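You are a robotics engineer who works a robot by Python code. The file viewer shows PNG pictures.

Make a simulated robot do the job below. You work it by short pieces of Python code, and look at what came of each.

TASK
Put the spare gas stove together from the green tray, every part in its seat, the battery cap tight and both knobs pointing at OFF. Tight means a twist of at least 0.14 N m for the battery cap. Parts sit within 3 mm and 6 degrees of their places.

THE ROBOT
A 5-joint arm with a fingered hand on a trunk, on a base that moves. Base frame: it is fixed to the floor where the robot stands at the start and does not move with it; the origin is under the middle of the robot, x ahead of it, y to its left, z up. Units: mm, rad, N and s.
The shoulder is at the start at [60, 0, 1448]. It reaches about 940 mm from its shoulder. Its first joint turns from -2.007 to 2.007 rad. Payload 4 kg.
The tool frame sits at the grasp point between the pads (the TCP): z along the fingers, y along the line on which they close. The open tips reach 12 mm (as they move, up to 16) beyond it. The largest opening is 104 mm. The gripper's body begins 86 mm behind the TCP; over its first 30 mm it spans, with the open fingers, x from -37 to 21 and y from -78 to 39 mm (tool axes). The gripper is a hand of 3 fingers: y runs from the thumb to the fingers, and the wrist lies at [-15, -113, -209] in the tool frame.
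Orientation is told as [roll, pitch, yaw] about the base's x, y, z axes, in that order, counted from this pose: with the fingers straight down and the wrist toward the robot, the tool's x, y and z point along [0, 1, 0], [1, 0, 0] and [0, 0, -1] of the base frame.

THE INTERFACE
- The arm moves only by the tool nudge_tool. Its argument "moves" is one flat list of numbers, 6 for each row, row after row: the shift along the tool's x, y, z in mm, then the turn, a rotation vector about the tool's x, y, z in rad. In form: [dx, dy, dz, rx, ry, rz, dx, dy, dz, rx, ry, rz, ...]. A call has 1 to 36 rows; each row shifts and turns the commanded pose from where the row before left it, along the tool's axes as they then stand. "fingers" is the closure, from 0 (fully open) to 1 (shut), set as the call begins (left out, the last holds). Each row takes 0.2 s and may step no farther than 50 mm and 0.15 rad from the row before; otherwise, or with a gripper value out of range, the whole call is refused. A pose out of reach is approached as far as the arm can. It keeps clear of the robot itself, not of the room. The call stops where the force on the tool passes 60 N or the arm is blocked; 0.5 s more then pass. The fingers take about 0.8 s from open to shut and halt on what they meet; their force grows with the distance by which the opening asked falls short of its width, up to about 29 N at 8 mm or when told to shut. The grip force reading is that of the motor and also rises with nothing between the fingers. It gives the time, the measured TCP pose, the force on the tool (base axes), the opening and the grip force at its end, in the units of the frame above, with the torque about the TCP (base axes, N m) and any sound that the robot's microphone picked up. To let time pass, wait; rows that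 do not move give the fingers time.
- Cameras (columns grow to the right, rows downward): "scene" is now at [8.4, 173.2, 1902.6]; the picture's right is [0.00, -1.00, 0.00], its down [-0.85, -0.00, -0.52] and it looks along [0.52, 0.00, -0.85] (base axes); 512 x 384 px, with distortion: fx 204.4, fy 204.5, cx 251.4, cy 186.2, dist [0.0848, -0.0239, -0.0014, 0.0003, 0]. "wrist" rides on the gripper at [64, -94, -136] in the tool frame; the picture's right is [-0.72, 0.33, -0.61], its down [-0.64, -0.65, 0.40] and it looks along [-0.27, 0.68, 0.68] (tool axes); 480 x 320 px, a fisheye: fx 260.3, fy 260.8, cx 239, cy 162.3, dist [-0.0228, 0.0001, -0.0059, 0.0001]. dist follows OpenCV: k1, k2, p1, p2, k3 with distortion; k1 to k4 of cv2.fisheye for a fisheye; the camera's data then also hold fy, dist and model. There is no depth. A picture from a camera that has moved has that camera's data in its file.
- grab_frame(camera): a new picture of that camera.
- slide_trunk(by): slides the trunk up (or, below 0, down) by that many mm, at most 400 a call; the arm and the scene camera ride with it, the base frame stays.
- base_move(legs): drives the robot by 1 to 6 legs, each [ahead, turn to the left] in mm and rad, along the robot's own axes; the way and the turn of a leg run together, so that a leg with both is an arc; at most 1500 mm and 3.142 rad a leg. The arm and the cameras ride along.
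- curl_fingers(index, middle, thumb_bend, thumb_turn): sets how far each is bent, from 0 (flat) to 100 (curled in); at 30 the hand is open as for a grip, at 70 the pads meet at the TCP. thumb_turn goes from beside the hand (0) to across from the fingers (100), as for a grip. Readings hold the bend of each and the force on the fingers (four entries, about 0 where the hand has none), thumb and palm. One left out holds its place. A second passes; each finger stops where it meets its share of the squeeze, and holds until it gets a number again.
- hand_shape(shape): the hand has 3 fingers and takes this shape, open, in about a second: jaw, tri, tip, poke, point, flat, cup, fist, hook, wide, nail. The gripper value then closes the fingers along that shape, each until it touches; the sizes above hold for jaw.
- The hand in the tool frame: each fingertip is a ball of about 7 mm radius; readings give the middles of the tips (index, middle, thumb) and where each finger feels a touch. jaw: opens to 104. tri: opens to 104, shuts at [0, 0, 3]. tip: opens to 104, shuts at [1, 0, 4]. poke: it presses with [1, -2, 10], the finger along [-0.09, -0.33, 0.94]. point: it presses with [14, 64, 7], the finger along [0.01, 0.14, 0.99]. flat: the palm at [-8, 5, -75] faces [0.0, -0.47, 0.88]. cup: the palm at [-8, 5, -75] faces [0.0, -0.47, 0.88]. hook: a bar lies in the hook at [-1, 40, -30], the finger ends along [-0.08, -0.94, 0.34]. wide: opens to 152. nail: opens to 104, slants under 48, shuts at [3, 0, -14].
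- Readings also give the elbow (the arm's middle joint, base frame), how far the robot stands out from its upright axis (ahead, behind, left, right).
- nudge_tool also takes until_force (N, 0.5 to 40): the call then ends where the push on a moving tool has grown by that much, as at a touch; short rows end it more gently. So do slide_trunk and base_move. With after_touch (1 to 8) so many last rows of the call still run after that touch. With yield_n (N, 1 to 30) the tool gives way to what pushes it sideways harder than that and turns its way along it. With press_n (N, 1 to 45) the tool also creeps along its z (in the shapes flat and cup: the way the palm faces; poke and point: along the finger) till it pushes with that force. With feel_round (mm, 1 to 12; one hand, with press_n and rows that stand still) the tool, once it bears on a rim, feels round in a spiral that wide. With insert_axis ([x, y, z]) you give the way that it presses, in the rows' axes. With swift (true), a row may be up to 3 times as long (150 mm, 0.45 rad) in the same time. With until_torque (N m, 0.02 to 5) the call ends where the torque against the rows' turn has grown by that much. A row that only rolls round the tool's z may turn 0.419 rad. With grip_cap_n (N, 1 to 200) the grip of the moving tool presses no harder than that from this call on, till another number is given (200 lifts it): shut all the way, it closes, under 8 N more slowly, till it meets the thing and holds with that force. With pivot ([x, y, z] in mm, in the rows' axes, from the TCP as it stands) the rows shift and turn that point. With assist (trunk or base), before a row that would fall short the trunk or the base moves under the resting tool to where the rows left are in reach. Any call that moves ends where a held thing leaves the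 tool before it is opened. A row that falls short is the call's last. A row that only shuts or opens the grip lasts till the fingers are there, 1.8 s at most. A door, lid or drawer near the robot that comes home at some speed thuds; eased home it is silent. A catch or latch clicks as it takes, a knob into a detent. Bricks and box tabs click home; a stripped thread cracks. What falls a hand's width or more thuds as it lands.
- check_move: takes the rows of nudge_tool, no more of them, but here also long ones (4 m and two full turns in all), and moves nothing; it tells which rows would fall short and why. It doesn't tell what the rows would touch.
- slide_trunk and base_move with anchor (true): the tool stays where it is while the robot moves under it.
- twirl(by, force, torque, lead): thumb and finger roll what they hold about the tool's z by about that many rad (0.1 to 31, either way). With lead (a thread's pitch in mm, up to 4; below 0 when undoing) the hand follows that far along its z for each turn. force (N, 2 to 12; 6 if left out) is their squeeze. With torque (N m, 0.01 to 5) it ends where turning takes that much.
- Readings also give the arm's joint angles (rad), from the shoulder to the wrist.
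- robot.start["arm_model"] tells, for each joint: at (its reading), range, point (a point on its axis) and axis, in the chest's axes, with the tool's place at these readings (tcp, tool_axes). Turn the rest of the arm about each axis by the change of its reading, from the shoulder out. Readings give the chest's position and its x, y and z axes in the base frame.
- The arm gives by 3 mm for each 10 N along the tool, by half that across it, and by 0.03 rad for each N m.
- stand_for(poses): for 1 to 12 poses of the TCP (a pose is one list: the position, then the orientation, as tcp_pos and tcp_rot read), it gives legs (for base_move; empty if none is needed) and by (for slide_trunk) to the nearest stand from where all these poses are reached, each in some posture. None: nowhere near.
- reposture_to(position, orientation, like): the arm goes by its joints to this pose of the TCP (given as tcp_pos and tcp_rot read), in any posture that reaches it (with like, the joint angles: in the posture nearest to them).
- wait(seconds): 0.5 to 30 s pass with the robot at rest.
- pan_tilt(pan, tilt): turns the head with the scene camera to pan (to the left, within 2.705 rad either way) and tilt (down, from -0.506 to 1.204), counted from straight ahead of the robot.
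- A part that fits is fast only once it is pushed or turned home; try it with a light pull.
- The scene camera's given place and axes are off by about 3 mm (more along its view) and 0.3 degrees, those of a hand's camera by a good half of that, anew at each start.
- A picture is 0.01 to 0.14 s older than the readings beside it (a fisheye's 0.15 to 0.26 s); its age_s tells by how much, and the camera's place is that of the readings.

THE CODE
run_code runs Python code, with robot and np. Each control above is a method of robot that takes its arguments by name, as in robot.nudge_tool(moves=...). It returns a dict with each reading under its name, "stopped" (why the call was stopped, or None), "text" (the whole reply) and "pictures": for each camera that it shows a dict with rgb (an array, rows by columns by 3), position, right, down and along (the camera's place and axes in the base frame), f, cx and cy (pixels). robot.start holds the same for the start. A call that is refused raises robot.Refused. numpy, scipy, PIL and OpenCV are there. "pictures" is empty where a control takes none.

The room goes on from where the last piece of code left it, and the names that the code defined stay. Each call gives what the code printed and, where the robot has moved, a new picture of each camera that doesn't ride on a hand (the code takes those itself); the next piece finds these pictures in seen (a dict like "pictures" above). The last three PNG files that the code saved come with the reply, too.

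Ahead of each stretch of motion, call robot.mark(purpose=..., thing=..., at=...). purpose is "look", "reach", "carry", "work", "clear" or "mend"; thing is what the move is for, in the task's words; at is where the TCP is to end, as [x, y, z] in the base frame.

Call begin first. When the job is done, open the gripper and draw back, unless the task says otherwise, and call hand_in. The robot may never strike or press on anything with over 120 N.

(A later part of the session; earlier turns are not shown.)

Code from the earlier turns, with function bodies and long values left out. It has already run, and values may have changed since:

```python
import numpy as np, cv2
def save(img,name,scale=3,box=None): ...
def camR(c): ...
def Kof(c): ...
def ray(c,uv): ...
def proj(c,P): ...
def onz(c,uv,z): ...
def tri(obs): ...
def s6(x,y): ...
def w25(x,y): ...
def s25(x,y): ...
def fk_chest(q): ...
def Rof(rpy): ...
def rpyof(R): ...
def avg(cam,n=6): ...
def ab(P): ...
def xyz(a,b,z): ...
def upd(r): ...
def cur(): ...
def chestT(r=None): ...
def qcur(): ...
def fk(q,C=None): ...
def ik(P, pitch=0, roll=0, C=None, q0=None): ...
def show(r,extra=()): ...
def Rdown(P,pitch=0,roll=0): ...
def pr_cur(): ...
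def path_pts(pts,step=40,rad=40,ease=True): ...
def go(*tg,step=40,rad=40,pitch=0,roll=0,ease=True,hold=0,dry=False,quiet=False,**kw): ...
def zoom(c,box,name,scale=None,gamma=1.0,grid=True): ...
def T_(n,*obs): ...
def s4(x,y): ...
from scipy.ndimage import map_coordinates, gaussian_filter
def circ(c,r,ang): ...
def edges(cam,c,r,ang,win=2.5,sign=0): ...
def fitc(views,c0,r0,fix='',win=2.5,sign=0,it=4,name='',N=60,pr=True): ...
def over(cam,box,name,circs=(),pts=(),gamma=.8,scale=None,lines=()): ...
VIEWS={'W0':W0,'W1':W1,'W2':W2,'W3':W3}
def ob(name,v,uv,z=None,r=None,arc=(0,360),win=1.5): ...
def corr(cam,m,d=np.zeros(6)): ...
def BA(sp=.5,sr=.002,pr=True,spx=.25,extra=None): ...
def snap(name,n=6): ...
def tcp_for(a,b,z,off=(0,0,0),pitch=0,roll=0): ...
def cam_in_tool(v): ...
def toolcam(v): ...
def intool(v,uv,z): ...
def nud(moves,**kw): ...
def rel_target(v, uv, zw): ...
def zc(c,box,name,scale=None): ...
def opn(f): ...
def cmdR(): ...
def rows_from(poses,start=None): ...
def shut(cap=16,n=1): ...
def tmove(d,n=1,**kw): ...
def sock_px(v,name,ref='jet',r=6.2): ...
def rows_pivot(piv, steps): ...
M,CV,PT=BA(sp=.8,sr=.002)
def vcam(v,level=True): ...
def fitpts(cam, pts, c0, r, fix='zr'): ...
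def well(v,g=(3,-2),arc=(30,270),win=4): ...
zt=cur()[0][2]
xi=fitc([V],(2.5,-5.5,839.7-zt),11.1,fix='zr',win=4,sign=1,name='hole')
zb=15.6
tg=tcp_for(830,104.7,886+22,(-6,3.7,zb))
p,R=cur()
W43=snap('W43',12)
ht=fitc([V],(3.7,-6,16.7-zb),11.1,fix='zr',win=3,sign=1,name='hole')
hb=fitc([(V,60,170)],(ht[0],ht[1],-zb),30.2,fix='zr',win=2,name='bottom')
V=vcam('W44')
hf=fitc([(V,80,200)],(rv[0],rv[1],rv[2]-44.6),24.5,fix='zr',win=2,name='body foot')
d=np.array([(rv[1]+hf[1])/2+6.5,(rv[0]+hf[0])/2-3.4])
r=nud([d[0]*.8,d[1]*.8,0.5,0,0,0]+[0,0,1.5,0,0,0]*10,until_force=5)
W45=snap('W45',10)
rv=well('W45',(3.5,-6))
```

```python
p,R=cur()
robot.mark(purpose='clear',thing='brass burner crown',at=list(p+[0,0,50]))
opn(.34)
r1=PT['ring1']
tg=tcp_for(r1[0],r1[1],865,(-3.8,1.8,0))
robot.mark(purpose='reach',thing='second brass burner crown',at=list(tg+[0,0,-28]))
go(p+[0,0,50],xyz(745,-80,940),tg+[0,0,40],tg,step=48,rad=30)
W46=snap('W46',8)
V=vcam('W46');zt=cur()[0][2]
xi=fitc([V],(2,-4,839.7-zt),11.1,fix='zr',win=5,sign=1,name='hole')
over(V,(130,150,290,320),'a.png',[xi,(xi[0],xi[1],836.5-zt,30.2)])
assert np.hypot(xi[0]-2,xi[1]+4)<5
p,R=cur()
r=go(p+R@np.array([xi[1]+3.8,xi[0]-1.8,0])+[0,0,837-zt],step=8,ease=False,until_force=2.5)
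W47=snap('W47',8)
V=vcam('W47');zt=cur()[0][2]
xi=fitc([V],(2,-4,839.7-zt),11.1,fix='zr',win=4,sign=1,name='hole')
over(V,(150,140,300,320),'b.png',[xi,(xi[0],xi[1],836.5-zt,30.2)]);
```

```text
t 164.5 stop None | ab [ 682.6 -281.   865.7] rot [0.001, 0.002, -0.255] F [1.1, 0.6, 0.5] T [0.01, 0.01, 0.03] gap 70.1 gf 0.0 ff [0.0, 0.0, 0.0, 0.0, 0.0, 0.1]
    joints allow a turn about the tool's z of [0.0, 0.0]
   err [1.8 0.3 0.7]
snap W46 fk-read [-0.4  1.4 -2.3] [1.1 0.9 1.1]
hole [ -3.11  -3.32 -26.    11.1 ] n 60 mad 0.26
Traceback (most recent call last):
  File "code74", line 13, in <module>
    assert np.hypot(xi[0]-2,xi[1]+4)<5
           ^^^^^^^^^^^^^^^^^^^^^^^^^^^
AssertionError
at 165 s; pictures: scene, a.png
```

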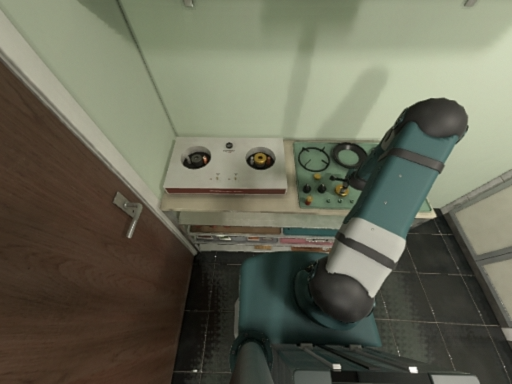

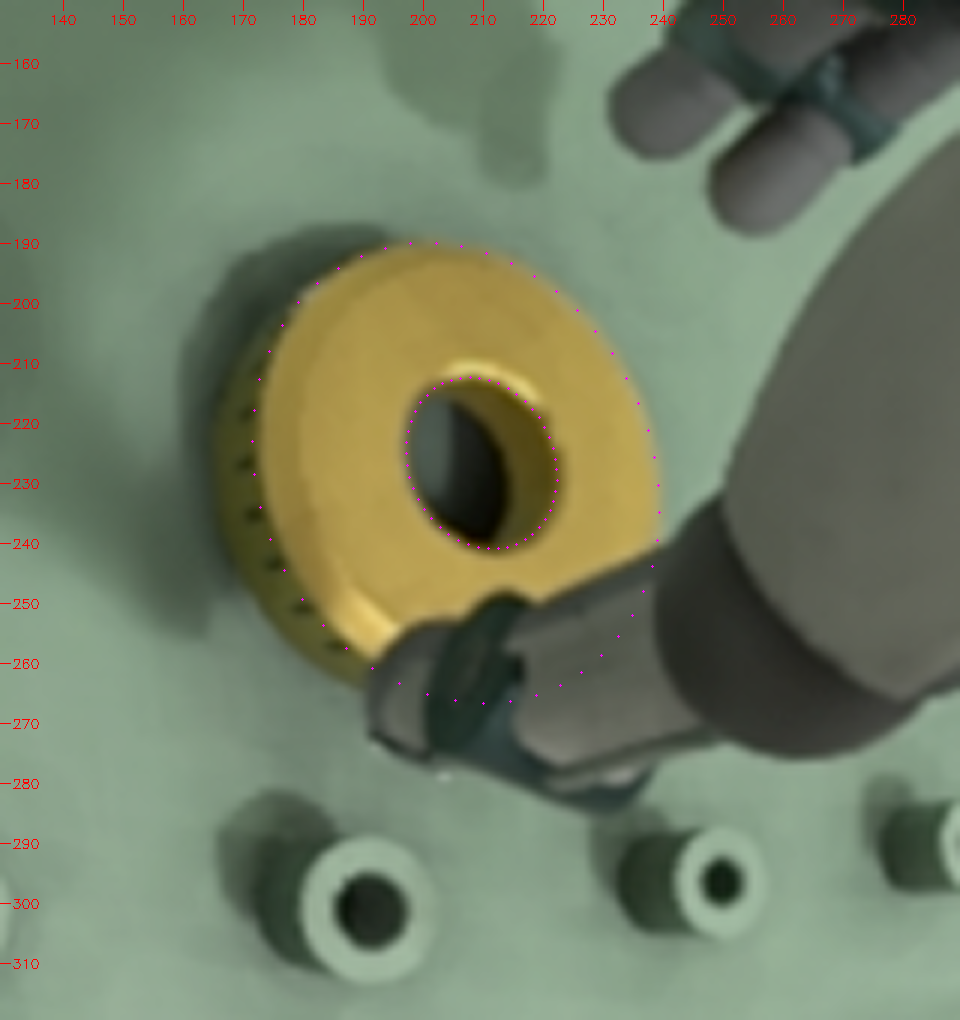

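```python
p,R=cur()
d=R@np.array([xi[1]+3.8,xi[0]-1.8,0])
r=go(p+d+[0,0,-12],p+d+[0,0,837.3-zt],step=8,rad=3,ease=False,until_force=2.5)
W47=snap('W47',8)
V=vcam('W47');zt=cur()[0][2]
xi=fitc([V],(2,-4,839.7-zt),11.1,fix='zr',win=4,sign=1,name='hole')
assert zt<839.5 and np.hypot(xi[0]-2,xi[1]+4)<3.5
r=shut(18,3)
W48=snap('W48',8)
V=vcam('W48');zt=cur()[0][2];zb=zt-823
xi=fitc([V],(2,-4,839.7-zt),11.1,fix='zr',win=4,sign=1,name='hole')
over(V,(150,140,300,320),'b.png',[xi,(xi[0],xi[1],-zb,30.2)]);
```

```text
t 166.6 stop stopped in row 4: the force on the tool changed by as much as was asked; the commanded pose now lies on the row's line, as far along as the tool got | ab [ 679.  -278.4  837.5] rot [0.001, 0.0, -0.255] F [-0.7, -0.6, 1.5] T [-0.06, -0.04, -0.02] gap 69.9 gf 0.0 ff [0.1, 1.4, 0.0, 0.0, 0.0, 0.1]
    touch [None, [-9.0, 42.0, 11.8], None]
    joints allow a turn about the tool's z of [0.0, 0.0]
    stopped in row 4 the force on the tool changed by as much as was asked; the commanded pose now lies on the row's line, as far along as the tool got
   err [ 0.5 -0.2  0.2]
snap W47 fk-read [-0.7  1.1 -1.7] [ 0.8 -0.2  1.1]
hole [ 4.21 -4.7   2.2  11.1 ] n 39 mad 0.09
t 168.2 stop None | ab [ 679.3 -278.2  837.5] rot [0.003, 0.0, -0.255] F [0.4, -0.1, 1.5] T [0.03, -0.01, 0.02] gap 51.0 gf 18.0 ff [12.3, 6.5, 0.1, 0.0, 17.6, 0.0]
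    mean force [0.53, -0.2, 1.64]
    touch [[5.3, 28.6, 4.0], [-8.7, 28.2, 3.7], [0.9, -29.4, 3.3]]
    joints allow a turn about the tool's z of [0.0, 0.0]
   tips [[5.8, 32.8, 4.4], [-11.3, 33.3, 4.3], [-0.5, -35.3, 3.3]]
snap W48 fk-read [-0.2  1.4 -1.5] [-0.4 -1.8  0.6]
hole [ 3.5  -4.46  2.2  11.1 ] n 44 mad 0.15
at 168 s; pictures: scene, b.png
```

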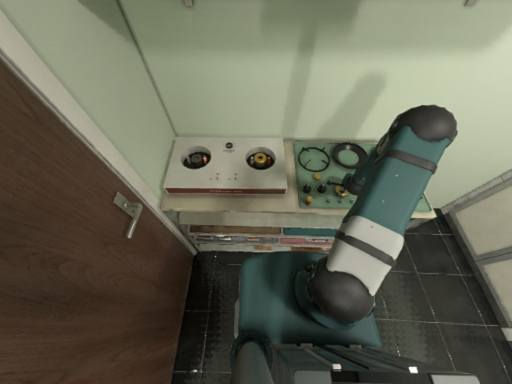

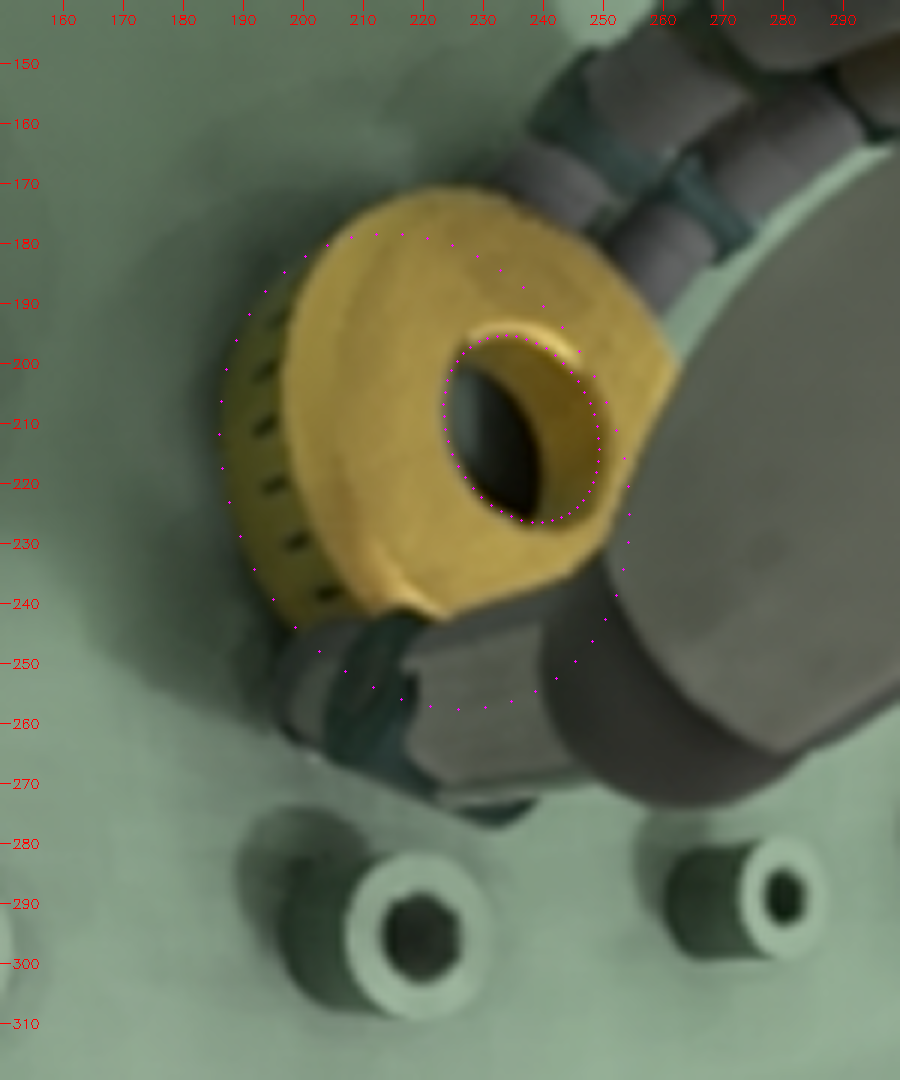

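```python
p,R=cur();zb=14
tg=tcp_for(832.3,426.5,886+14,(-4.5,3,zb))
robot.mark(purpose='carry',thing='second brass burner crown',at=list(tg+[0,0,-20]))
r=go(p+[0,0,14],step=7,ease=False)
assert r['grasp_force']>8 and r['finger_gap']>45
p,R=cur()
go(p+[0,0,95],xyz(740,0,955),tg+[0,0,40],tg,step=46,rad=28)
W49=snap('W49',12)
V=vcam('W49');rv=well('W49')
ht=fitc([V],(3,-4.5,16.7-zb),11.1,fix='zr',win=3,sign=1,name='hole')
hb=fitc([(V,60,170)],(ht[0],ht[1],-zb),30.2,fix='zr',win=2,name='bottom')
hf=fitc([(V,80,200)],(rv[0],rv[1],rv[2]-44.6),24.5,fix='zr',win=2,name='body foot')
over(V,(140,150,280,280),'a.png',[ht,hb,hf],gamma=.6)
d=np.array([(rv[1]+hf[1])/2-(ht[1]+hb[1])/2,(rv[0]+hf[0])/2-(ht[0]+hb[0])/2]);gap=-(rv[2]-7)-zb;print(d,gap)
```

```text
t 169.1 stop None | ab [ 678.7 -278.2  850.8] rot [0.001, 0.002, -0.255] F [-0.5, 0.2, -1.6] T [0.03, 0.01, -0.02] gap 51.0 gf 18.0 ff [11.6, 6.1, 0.0, 0.0, 17.7, 0.1]
    touch [[4.7, 28.0, 3.8], [-9.8, 27.4, 4.4], [1.2, -30.2, 3.0]]
    joints allow a turn about the tool's z of [0.0, 0.0]
   err [-0.6 -0.1 -0.7]
t 173.9 stop None | ab [825.6 429.  911.2] rot [-0.002, -0.001, 0.911] F [-0.2, 0.0, -1.1] T [0.01, -0.02, 0.04] gap 50.6 gf 18.2 ff [11.2, 5.9, 0.1, 0.0, 16.6, 0.0]
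    touch [[5.4, 29.0, 3.6], [-9.4, 28.4, 3.9], [0.3, -29.4, 3.6]]
    joints allow a turn about the tool's z of [0.0, 0.0]
   err [-1.8  0.1 -2.8]
snap W49 fk-read [-0.5  1.3  0.5] [-2.3  2.   0. ]
rim [  3.56  -4.86 -19.28  75.07] n 107 mad 0.11
hole [ 2.52 -4.72  2.7  11.1 ] n 58 mad 0.15
bottom [  2.65  -4.19 -14.    30.2 ] n 59 mad 0.13
body foot [  2.22  -5.05 -63.88  24.5 ] n 49 mad 0.15
[-0.499  0.31 ] 12.281049924964005
at 174 s; pictures: scene, a.png
```

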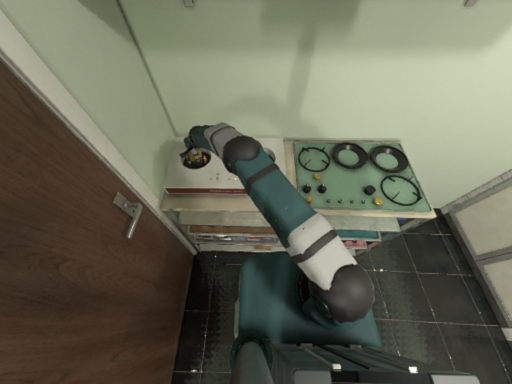

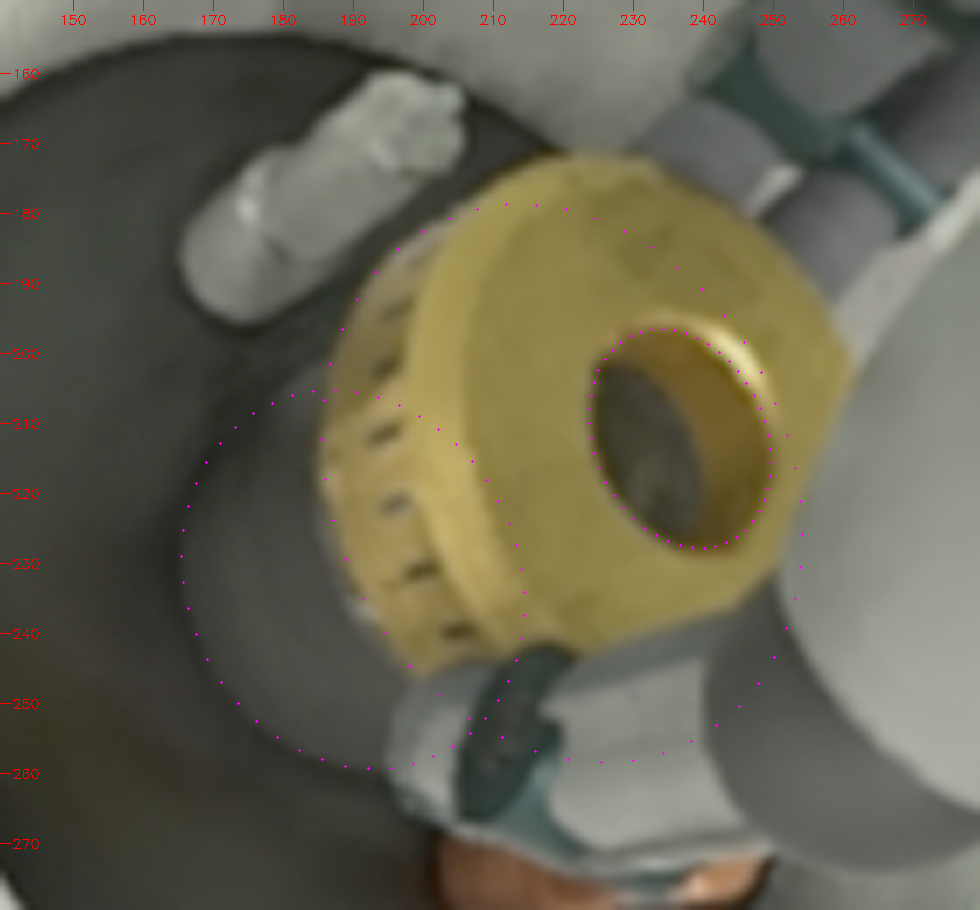

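```python
r=nud([-.3,.2,4,0,0,0]+[0,0,4,0,0,0]+[0,0,2,0,0,0]*9,until_force=5)
W50=snap('W50',10);rv=well('W50',(3,-5));print('crown bottom z',892.6-rv[2]-zb)
zoom(W50,(140,150,280,280),'a.png',gamma=.6);
```

```text
t 176.6 stop stopped in row 11: the force on the tool changed by as much as was asked; the commanded pose now lies on the row's line, as far along as the tool got | ab [827.6 428.7 895. ] rot [-0.002, 0.0, 0.909] F [0.7, 0.3, 0.3] T [-0.02, -0.01, -0.01] gap 50.7 gf 17.9 ff [11.5, 6.2, 0.0, 0.0, 17.6, 0.1]
    touch [[6.1, 28.2, 4.3], [-10.3, 28.1, 3.6], [0.2, -29.9, 3.1]]
    joints allow a turn about the tool's z of [0.0, 0.0]
    stopped in row 11 the force on the tool changed by as much as was asked; the commanded pose now lies on the row's line, as far along as the tool got
snap W50 fk-read [-1.2  1.3 -3.1] [-0.8  0.7  1. ]
rim [ 2.71 -4.35 -0.84 75.07] n 102 mad 0.14
crown bottom z 879.440699580278
at 177 s; pictures: scene, a.png
```

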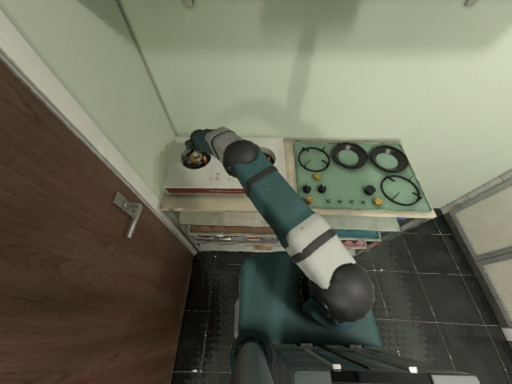

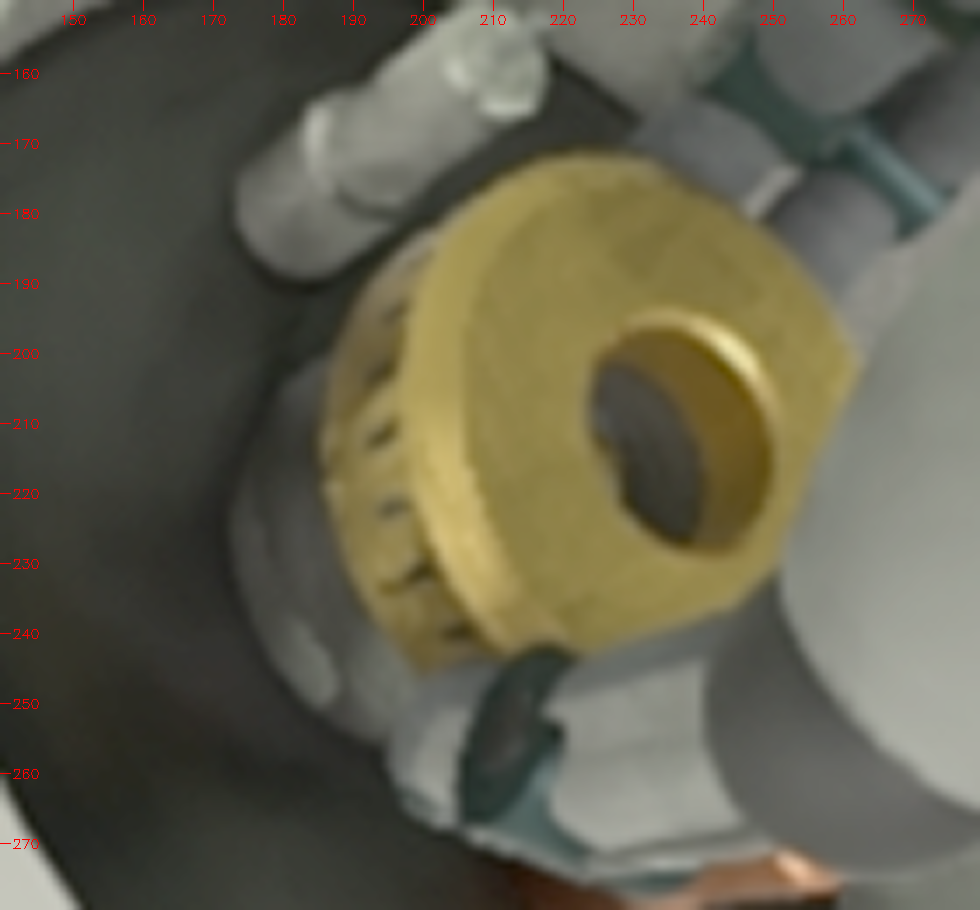

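```python
for uv in [(133.5,185),(190,251),(165,137.5),(238,215)]: print(ab(onz(CV['W25'],uv,827)))
g=fitpts(CV['W25'],[(133.5,185),(190,251),(165,137.5),(239,205),(155,233),(215,152)],(872,-177,827),85,fix='z')
go_=fitc([(CV['W25'],-30,190),(CV['W3'],60,270),(CV['W10'],90,270),(CV['W14'],120,270)],g[:3],g[3]+3.5,win=2.5,sign=1,name='outer',fix='')
gi=fitc([(CV['W25'],-30,190),(CV['W3'],60,270),(CV['W10'],90,270),(CV['W14'],120,270)],g[:3],g[3]-3.5,win=2.5,sign=-1,name='inner',fix='')
over(CV['W25'],(120,115,260,265),'a.png',[go_,gi],gamma=.6)
over(CV['W14'],(60,0,200,80),'b.png',[go_,gi],gamma=.55)
zoom(VIEWS['W30'],(10,10,200,180),'c.png',gamma=.5);
```

```text
[ 845.649 -111.1    827.   ]
[ 797.393 -199.541  827.   ]
[ 927.148 -126.28   827.   ]
[ 868.945 -259.134  827.   ]
fitpts [ 873.42 -182.41  827.     77.1 ] [-0.6  0.8  0.6 -0.4 -0.4 -0.1]
outer [ 877.32 -183.89  822.98   84.74] n 195 mad 0.29
inner [ 874.34 -183.89  828.76   74.73] n 168 mad 0.26
at 177 s; pictures: a.png, b.png, c.png
```

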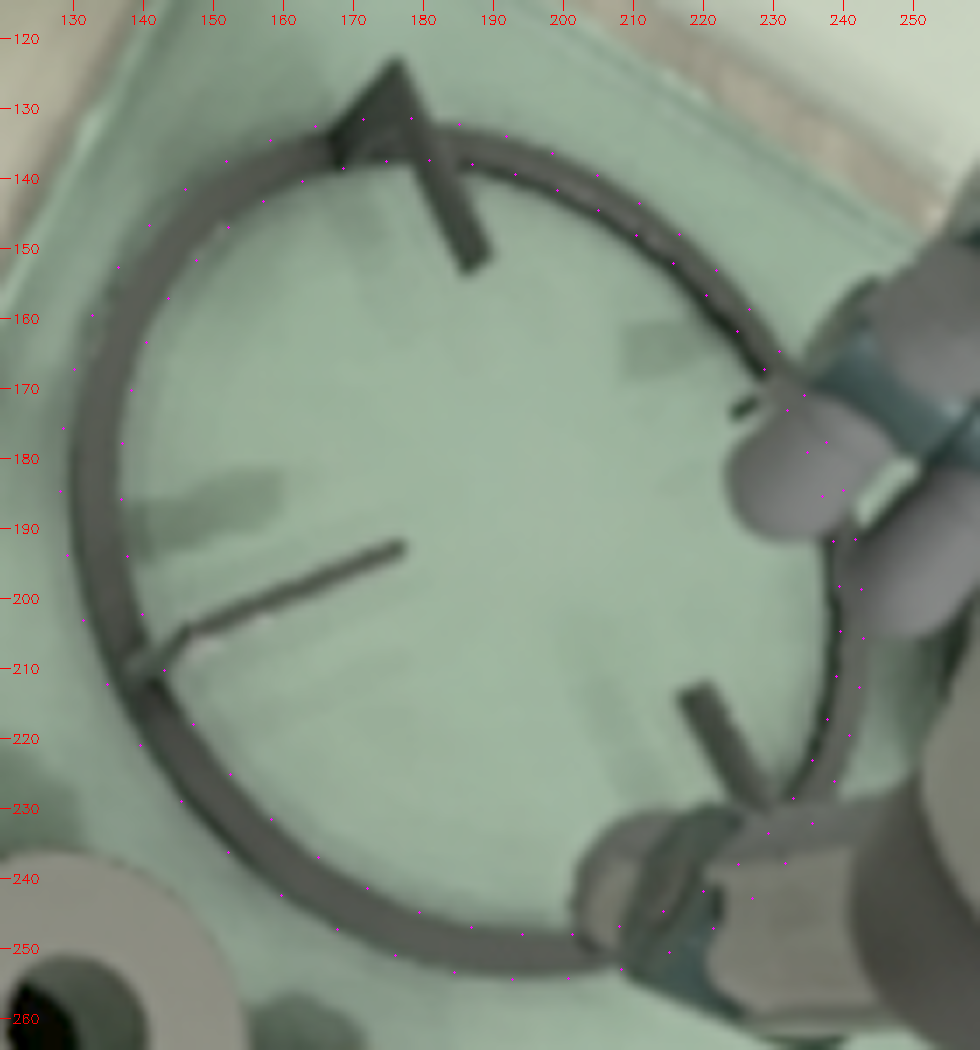

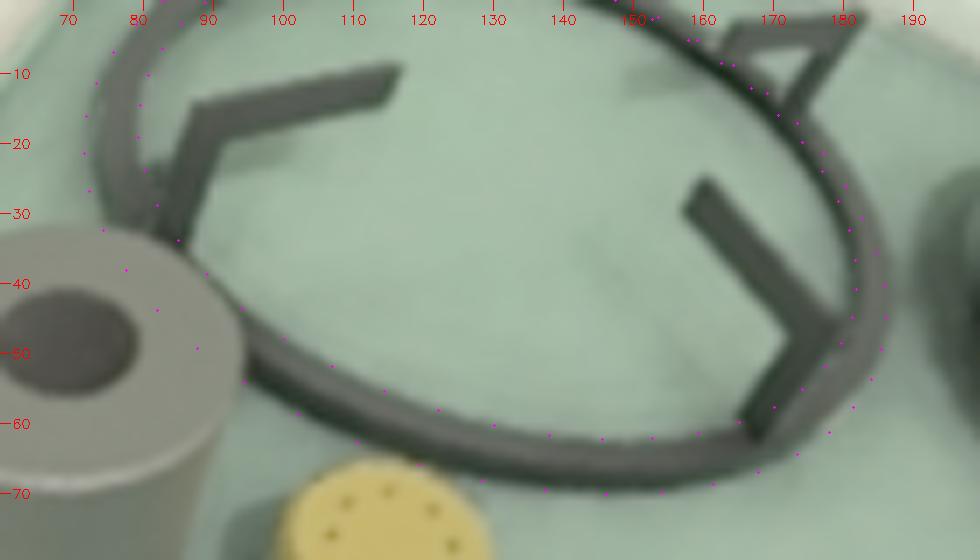

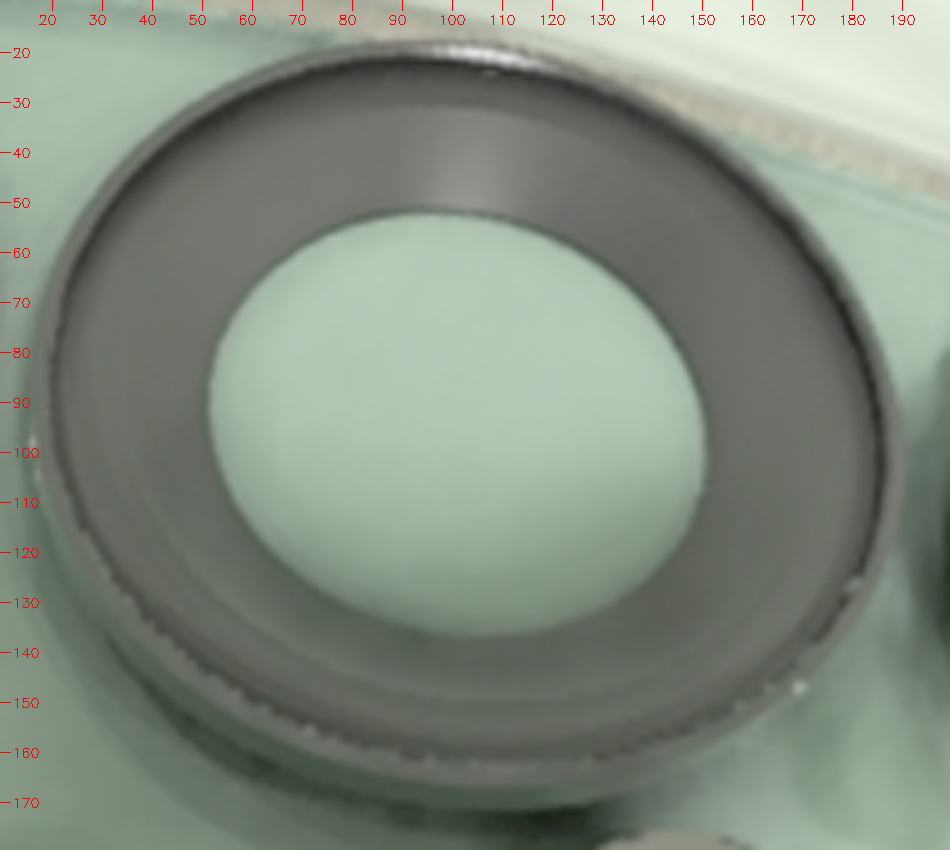

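```python
p,R=cur()
robot.mark(purpose='clear',thing='second brass burner crown',at=list(p+[0,0,50]))
opn(.34)
go(p+[0,0,28],step=28,quiet=True,ease=False)
y=PT['ycap1']
tg=tcp_for(y[0],y[1],868,(-3.8,1.8,0))
robot.mark(purpose='reach',thing='small brass burner cap',at=list(tg+[0,0,-27]))
p,R=cur()
go(p+[0,0,25],xyz(775,10,945),tg+[0,0,45],tg,step=48,rad=30,fingers=.60)
W51=snap('W51',8)
V=vcam('W51');zt=cur()[0][2]
xi=fitc([(V,-110,80)],(2,-4,841.5-zt),15.2,fix='zr',win=5,name='cap')
over(V,(160,175,270,270),'a.png',[xi,(xi[0],xi[1],833-zt,15.2)],[(xi[0],xi[1],843.7-zt)]);
```

```text
t 182.3 stop None | ab [ 753.4 -176.8  869.6] rot [0.001, 0.001, -0.022] F [0.5, 0.5, 0.1] T [-0.02, -0.01, 0.01] gap 41.8 gf 0.1 ff [0.0, 0.0, 0.0, 0.0, 0.1, 0.0]
    joints allow a turn about the tool's z of [0.0, 0.0]
   err [ 0.3 -1.4  1.6]
snap W51 fk-read [ 0.4  0.4 -1.4] [-1.   0.1 -1.5]
cap [  4.03  -2.24 -28.1   15.2 ] n 54 mad 0.25
at 182 s; pictures: scene, a.png
```

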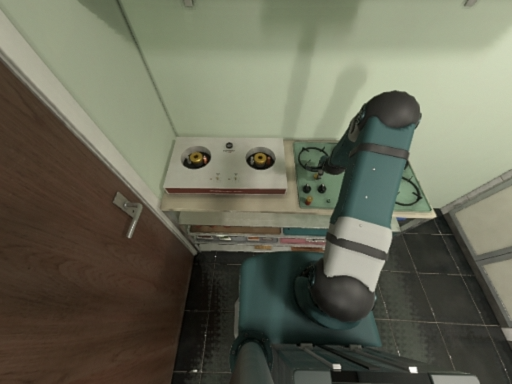

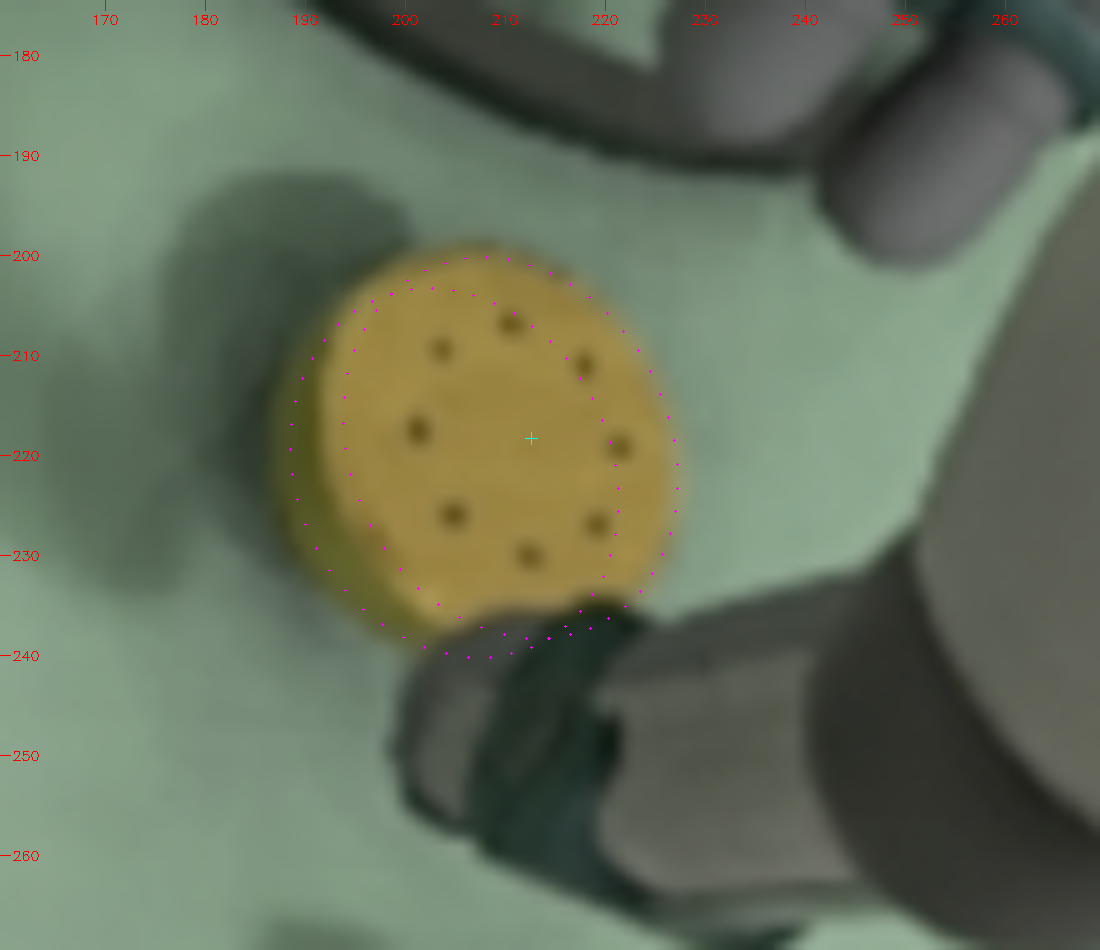

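```python
from scipy.ndimage import gaussian_laplace, maximum_filter
def capdots(V,g,z,rr=None,pr=True):
    im=V['rgb'].astype(float)[...,:2].mean(2); L=gaussian_laplace(im,1.1)/np.maximum(gaussian_filter(im,3),1)
    mx=(L==maximum_filter(L,5))&(L>.012); ys,xs=np.nonzero(mx)
    Q=ab(onz(V,np.c_[xs,ys],z)); d=np.hypot(Q[:,0]-g[0],Q[:,1]-g[1]); yel=gaussian_filter(V['rgb'].astype(float),(2,2,0))[ys,xs]
    k=(d>5)&(d<12.5)&(yel[:,0]>1.5*yel[:,2]); pts=[]
    for x_,y_ in zip(xs[k],ys[k]):
        w_=np.clip(L[y_-1:y_+2,x_-1:x_+2],0,None);gy,gx=np.mgrid[-1:2,-1:2];pts.append((x_+(w_*gx).sum()/w_.sum()*1.5,y_+(w_*gy).sum()/w_.sum()*1.5))
    return fitpts(V,pts,(g[0],g[1],z),rr or 9,fix='zr' if rr else 'z'),np.array(pts)
xi,pts=capdots(V,(3,-1.5),843.7-zt);print(len(pts))
p,R=cur()
d=R@np.array([xi[1]+3.8,xi[0]-1.8,0])
r=go(p+d+[0,0,-10],p+d+[0,0,843-zt],step=8,rad=3,ease=False)
W52=snap('W52',8)
V=vcam('W52');zt=cur()[0][2]
xi,pts=capdots(V,(2,-4),843.7-zt);print(len(pts))
over(V,(175,165,285,260),'a.png',[xi,(xi[0],xi[1],833-zt,16.2)]);
```

```text
fitpts [  3.49  -1.98 -25.9    8.84] [ 0.5  0.9  0.1 -2.3  0.7 -0.2  0.5 -0.3  0.2]
9
t 183.5 stop None | ab [ 754.9 -176.   842.7] rot [0.003, 0.001, -0.022] F [-0.6, -0.3, -0.6] T [0.02, -0.02, 0.01] gap 41.8 gf 0.0 ff [0.0, 0.0, 0.0, 0.0, 0.0, 0.1]
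    joints allow a turn about the tool's z of [0.0, 0.0]
   err [-0.5 -0.6 -0.3]
snap W52 fk-read [ 0.1  0.4 -1.1] [-1.7  1.1 -1. ]
fitpts [ 1.75 -2.58  1.    8.49] [ 2.5 -0.   0.4 -0.2 -2.8 -1.9  1.   0.1 -2.4  1.4  0.7  1.1]
12
at 184 s; pictures: scene, a.png
```

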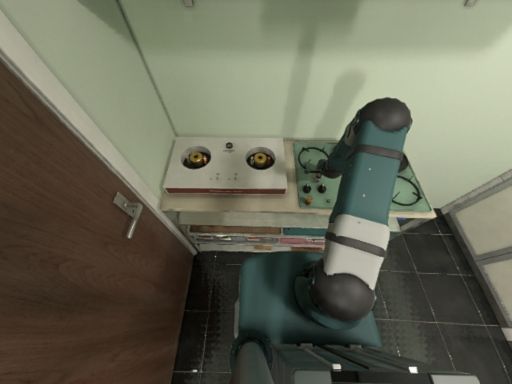

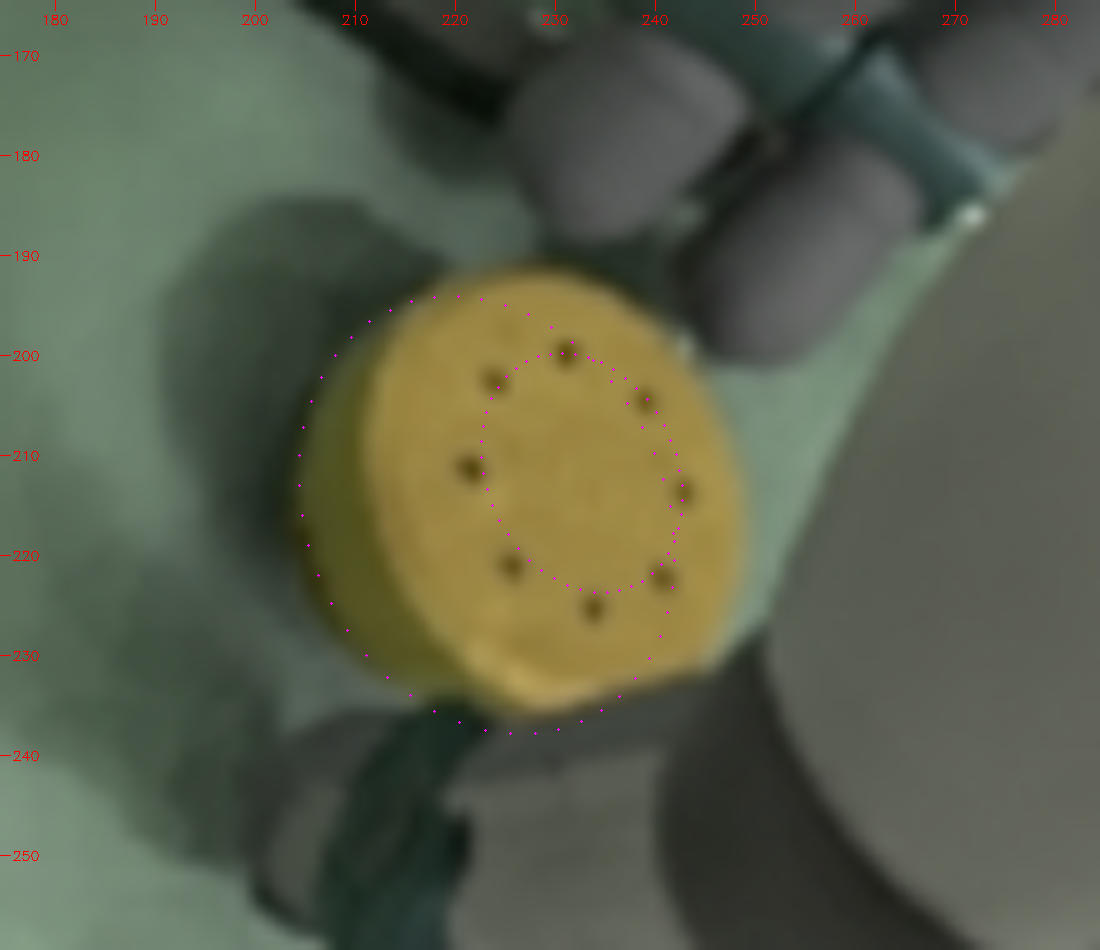

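```python
def capdots(V,g,z,rr=9.1,n=8):
    im=V['rgb'].astype(float)[...,:2].mean(2); Lx=gaussian_filter(im,1.1,order=(0,2));Ly=gaussian_filter(im,1.1,order=(2,0));Lxy=gaussian_filter(im,1.1,order=(1,1))
    L=((Lx+Ly)/2-np.hypot((Lx-Ly)/2,Lxy))/np.maximum(gaussian_filter(im,3),1)
    mx=(L==maximum_filter(L,5))&(L>.004); ys,xs=np.nonzero(mx)
    Q=ab(onz(V,np.c_[xs,ys],z)); d=np.hypot(Q[:,0]-g[0],Q[:,1]-g[1]); yel=gaussian_filter(V['rgb'].astype(float),(2,2,0))[ys,xs]
    k=np.nonzero((d>4)&(d<13.5)&(yel[:,0]>1.5*yel[:,2]))[0]; k=k[np.argsort(-L[ys[k],xs[k]])][:n]; k=k[L[ys[k],xs[k]]>.35*L[ys[k[0]],xs[k[0]]]]; pts=[]
    for x_,y_ in zip(xs[k],ys[k]):
        f=lambda a,b,c:.5*(a-c)/(a-2*b+c)
        pts.append((x_+f(*L[y_,x_-1:x_+2]),y_+f(*L[y_-1:y_+2,x_])))
    return fitpts(V,pts,(g[0],g[1],z),rr),np.array(pts)
xi,pts=capdots(V,(2,-3),843.7-zt)
r=shut(14,3);assert r['grasp_force']>6
p,R=cur();zb=p[2]-823-.5
tg=tcp_for(830,104.7,896.2+10,(-3,2,zb))
robot.mark(purpose='carry',thing='small brass burner cap',at=list(tg+[0,0,-18]))
r=go(p+[0,0,14],step=7,ease=False)
assert r['grasp_force']>6 and r['finger_gap']>20
p,R=cur()
go(p+[0,0,85],xyz(800,0,950),tg+[0,0,22],tg,step=42,rad=25)
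W53=snap('W53',12)
V=vcam('W53');rv=well('W53',(2,-3))
ht,pts=capdots(V,(2,-3),20.7-zb)
cr=fitc([(V,40,200)],(rv[0],rv[1],rv[2]-13.1),30.2,fix='zr',win=2,name='crown foot')
over(V,(150,160,280,280),'a.png',[ht,(ht[0],ht[1],10-zb,16.2),(ht[0],ht[1],-zb,10.3),cr,(cr[0],cr[1],rv[2]+3.6,11.1)],gamma=.7);
```

```text
fitpts [ 0.99 -2.55  1.    9.1 ] [-0.1 -0.1 -0.  -0.1 -0.1 -0.1 -0.1 -0.1]
t 185.2 stop None | ab [ 755.1 -175.8  842.9] rot [0.004, 0.002, -0.022] F [0.3, -0.8, 0.3] T [0.02, -0.02, 0.03] gap 25.2 gf 11.6 ff [6.8, 2.7, 0.1, 0.1, 9.3, 0.1]
    mean force [-0.04, 0.13, 0.35]
    touch [[5.4, 16.1, 4.6], [-9.1, 14.6, 2.6], [-0.1, -13.9, 2.5]]
    joints allow a turn about the tool's z of [0.0, 0.0]
   tips [[5.6, 21.3, 3.3], [-10.3, 20.5, 2.5], [0.3, -18.9, 2.8]]
t 186.0 stop None | ab [ 756.4 -176.3  857.4] rot [0.004, 0.002, -0.022] F [-0.4, -0.8, 0.2] T [0.02, -0.01, -0.03] gap 23.9 gf 13.8 ff [8.0, 3.7, 0.0, 0.1, 12.2, 0.0]
    touch [[5.0, 16.0, 3.6], [-9.0, 15.1, 4.2], [-1.1, -13.8, 1.9]]
    joints allow a turn about the tool's z of [0.0, 0.0]
   err [ 1.4 -0.1  0.5]
t 188.9 stop None | ab [826.8 106.6 925.1] rot [0.003, -0.002, 0.474] F [0.4, 0.1, -0.1] T [0.0, -0.04, -0.02] gap 23.4 gf 14.1 ff [10.0, 4.0, 0.0, 0.0, 13.0, 0.0]
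    touch [[4.1, 16.5, 3.6], [-8.9, 14.5, 3.5], [0.1, -13.3, 2.1]]
    joints allow a turn about the tool's z of [0.0, 0.0]
   err [-0.4 -0.9 -0.5]
snap W53 fk-read [-0.9  2.3 -0.7] [-2.2  0.  -1.1]
rim [  4.22  -1.55 -33.    75.07] n 120 mad 0.13
fitpts [ 4.2  -2.93  1.3   9.1 ] [ 0.  -0.2 -0.1  0.1 -0.2  0.1  0.  -0.1]
crown foot [  3.72   0.09 -46.1   30.2 ] n 52 mad 0.11
at 189 s; pictures: scene, a.png
```

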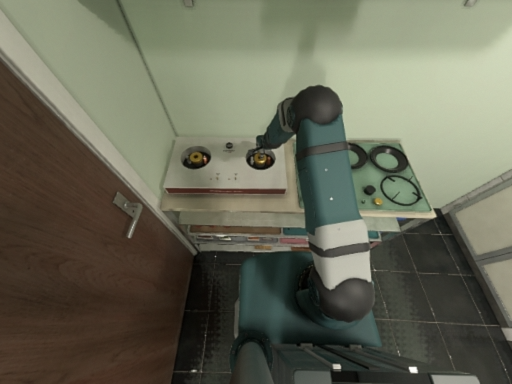

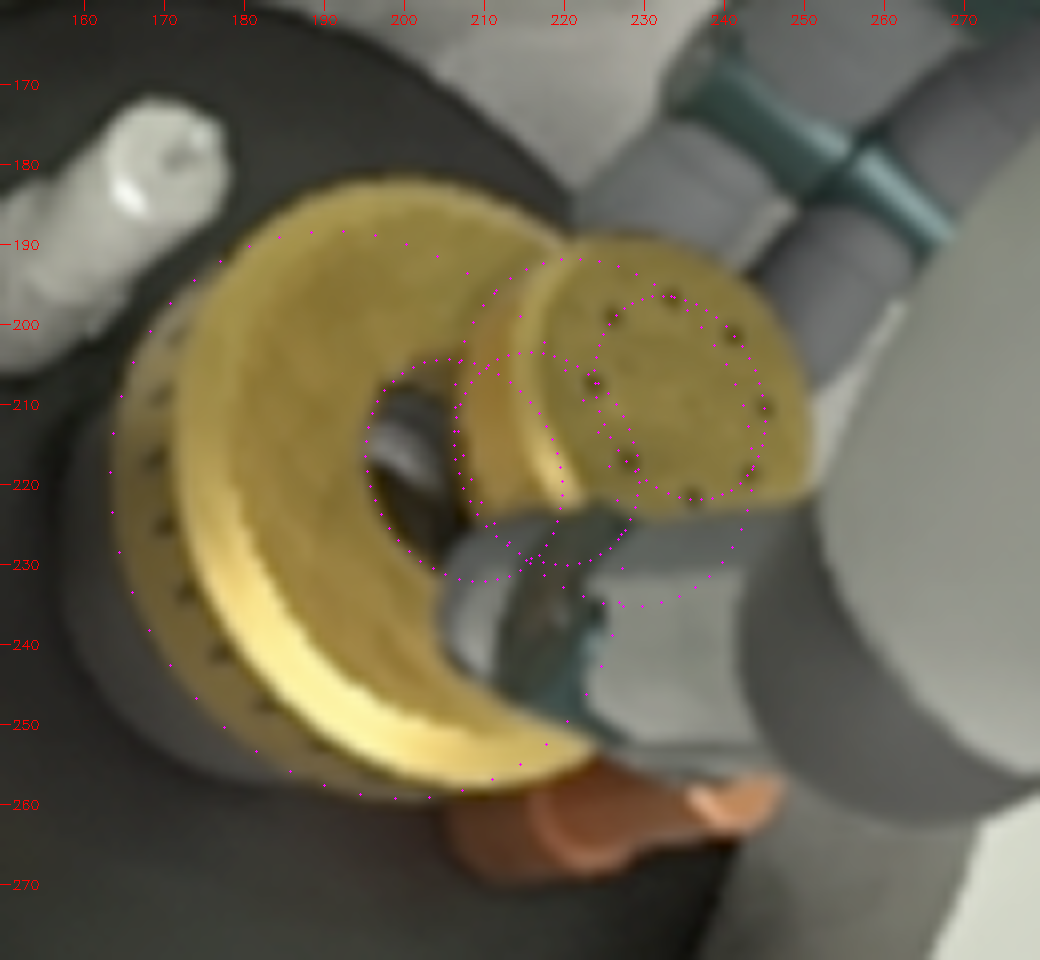

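```python
hh=fitc([(V,70,220)],(cr[0],cr[1],rv[2]+3.6),11.1,fix='zr',win=2,sign=1,name='hole')
d=np.array([(hh[1]+cr[1])/2-ht[1],(hh[0]+cr[0])/2-ht[0]]);off=np.array([(hh[0]-cr[0])/2,(hh[1]-cr[1])/2]);print(d)
tmove([d[0]*.9,d[1]*.9,7.5],1)
W54=snap('W54',10);V=vcam('W54');rv=well('W54',(4,-3))
cr=fitc([(V,40,200)],(rv[0],rv[1]+1,rv[2]-13.1),30.2,fix='zr',win=2.5,name='crown foot')
d=np.array([cr[1]+off[1]-ht[1],cr[0]+off[0]-ht[0]]);print(d,'gap',-(rv[2]+3.6)-zb)
assert np.abs(d).max()<2.5
r=nud([d[0]*.8,d[1]*.8,0.5,0,0,0]+[0,0,1.5,0,0,0]*11,until_force=4)
W55=snap('W55',10);V=vcam('W55');rv=well('W55',(4,-3));print('stem depth',zb+rv[2]+3.6)
ht2,pts=capdots(V,ht,20.7-zb)
zoom(W55,(150,160,280,280),'a.png',gamma=.7);
```

```text
hole [  3.64   0.19 -29.4   11.1 ] n 58 mad 0.25
[ 3.075 -0.522]
t 189.5 stop None | ab [824.6 109.5 918.3] rot [0.005, -0.002, 0.476] F [-0.6, -0.7, -1.0] T [0.0, -0.01, 0.02] gap 23.4 gf 14.3 ff [10.0, 3.9, 0.0, 0.0, 13.0, 0.1]
    touch [[3.7, 15.8, 4.4], [-9.3, 15.7, 3.7], [-0.8, -13.5, 2.4]]
    joints allow a turn about the tool's z of [0.0, 0.0]
snap W54 fk-read [-0.4  2.5 -2.7] [-2.8  1.1 -0.4]
rim [  4.35  -4.2  -25.82  75.07] n 111 mad 0.16
crown foot [  3.73  -2.47 -38.92  30.2 ] n 49 mad 0.12
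[ 0.51  -0.515] gap 2.8249873868619275
t 191.5 stop stopped in row 7: the force on the tool changed by as much as was asked; the commanded pose now lies on the row's line, as far along as the tool got | ab [825.3 109.2 912.6] rot [0.005, -0.002, 0.476] F [0.0, -0.3, 1.5] T [-0.06, 0.01, 0.01] gap 23.4 gf 14.4 ff [10.2, 4.2, 0.1, 0.1, 14.6, 0.0]
    touch [[4.6, 16.4, 3.8], [-7.8, 14.8, 3.8], [0.4, -15.1, 3.7]]
    joints allow a turn about the tool's z of [0.0, 0.0]
    stopped in row 7 the force on the tool changed by as much as was asked; the commanded pose now lies on the row's line, as far along as the tool got
snap W55 fk-read [ 0.2  1.8 -1.1] [-1.8 -0.9 -2.4]
rim [  4.05  -5.16 -19.5   75.07] n 107 mad 0.14
stem depth 3.5034568554157013
fitpts [ 4.13 -3.2   1.3   9.1 ] [-0.1 -0.   0.  -0.2 -0.1  0.1 -0.  -0.2]
at 191 s; pictures: scene, a.png
```

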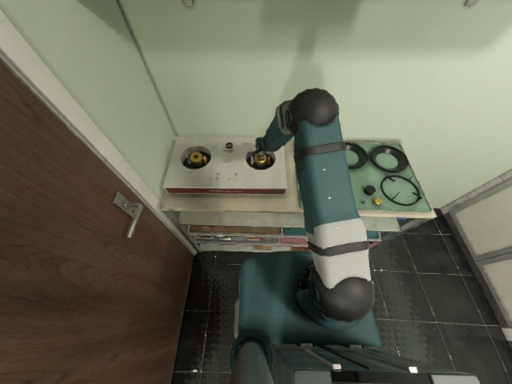

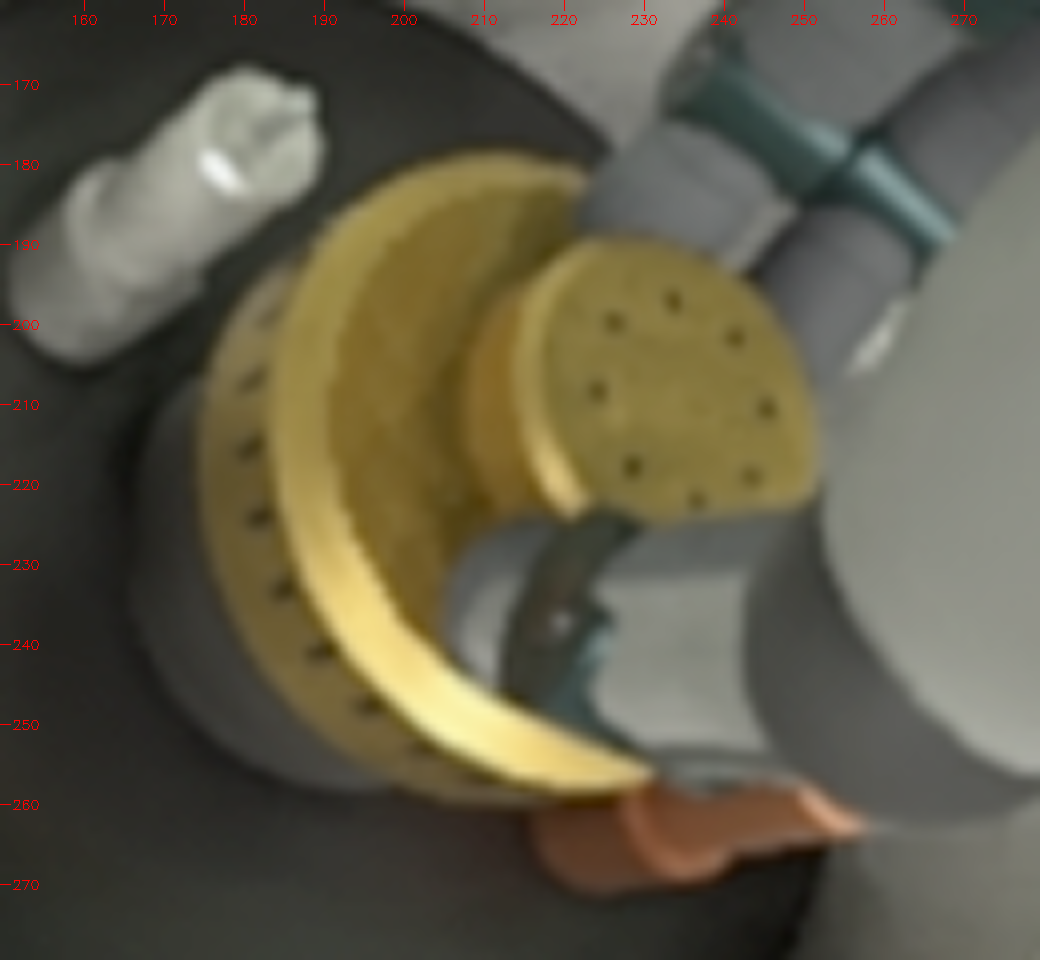

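```python
p,R=cur()
robot.mark(purpose='clear',thing='small brass burner cap',at=list(p+[0,0,40]))
r=opn(.60);show(r)
W56=snap('W56',10);V=vcam('W56');rv=well('W56',(4,-4))
cr=fitc([(V,40,200)],(rv[0],rv[1]+1,rv[2]-13.1),30.2,fix='zr',win=2.5,name='crown foot')
x,pts=capdots(V,(cr[0],cr[1]),rv[2]+3.6+10.7)
over(V,(150,160,280,280),'a.png',[x,(x[0],x[1],rv[2]+3.6,16.2)],gamma=.7);
```

```text
t 192.6 stop None | ab [825.4 109.  912.4] rot [0.005, -0.002, 0.476] F [-0.2, 0.3, -0.7] T [0.02, 0.0, 0.02] gap 41.6 gf 0.0 ff [0.1, 0.0, 0.1, 0.0, 0.0, 0.1]
    mean force [-0.1, -0.01, 0.43]
    joints allow a turn about the tool's z of [0.0, 0.0]
snap W56 fk-read [-0.4  1.7 -1.3] [-1.8 -0.9 -2.5]
rim [  4.06  -4.99 -19.24  75.07] n 108 mad 0.14
crown foot [  3.58  -3.36 -32.34  30.2 ] n 53 mad 0.12
fitpts [ 5.04 -4.54 -4.94  9.1 ] [ 0.   0.1  0.1  0.1 -0.   0.   0.  -0. ]
at 193 s; pictures: scene, a.png
```

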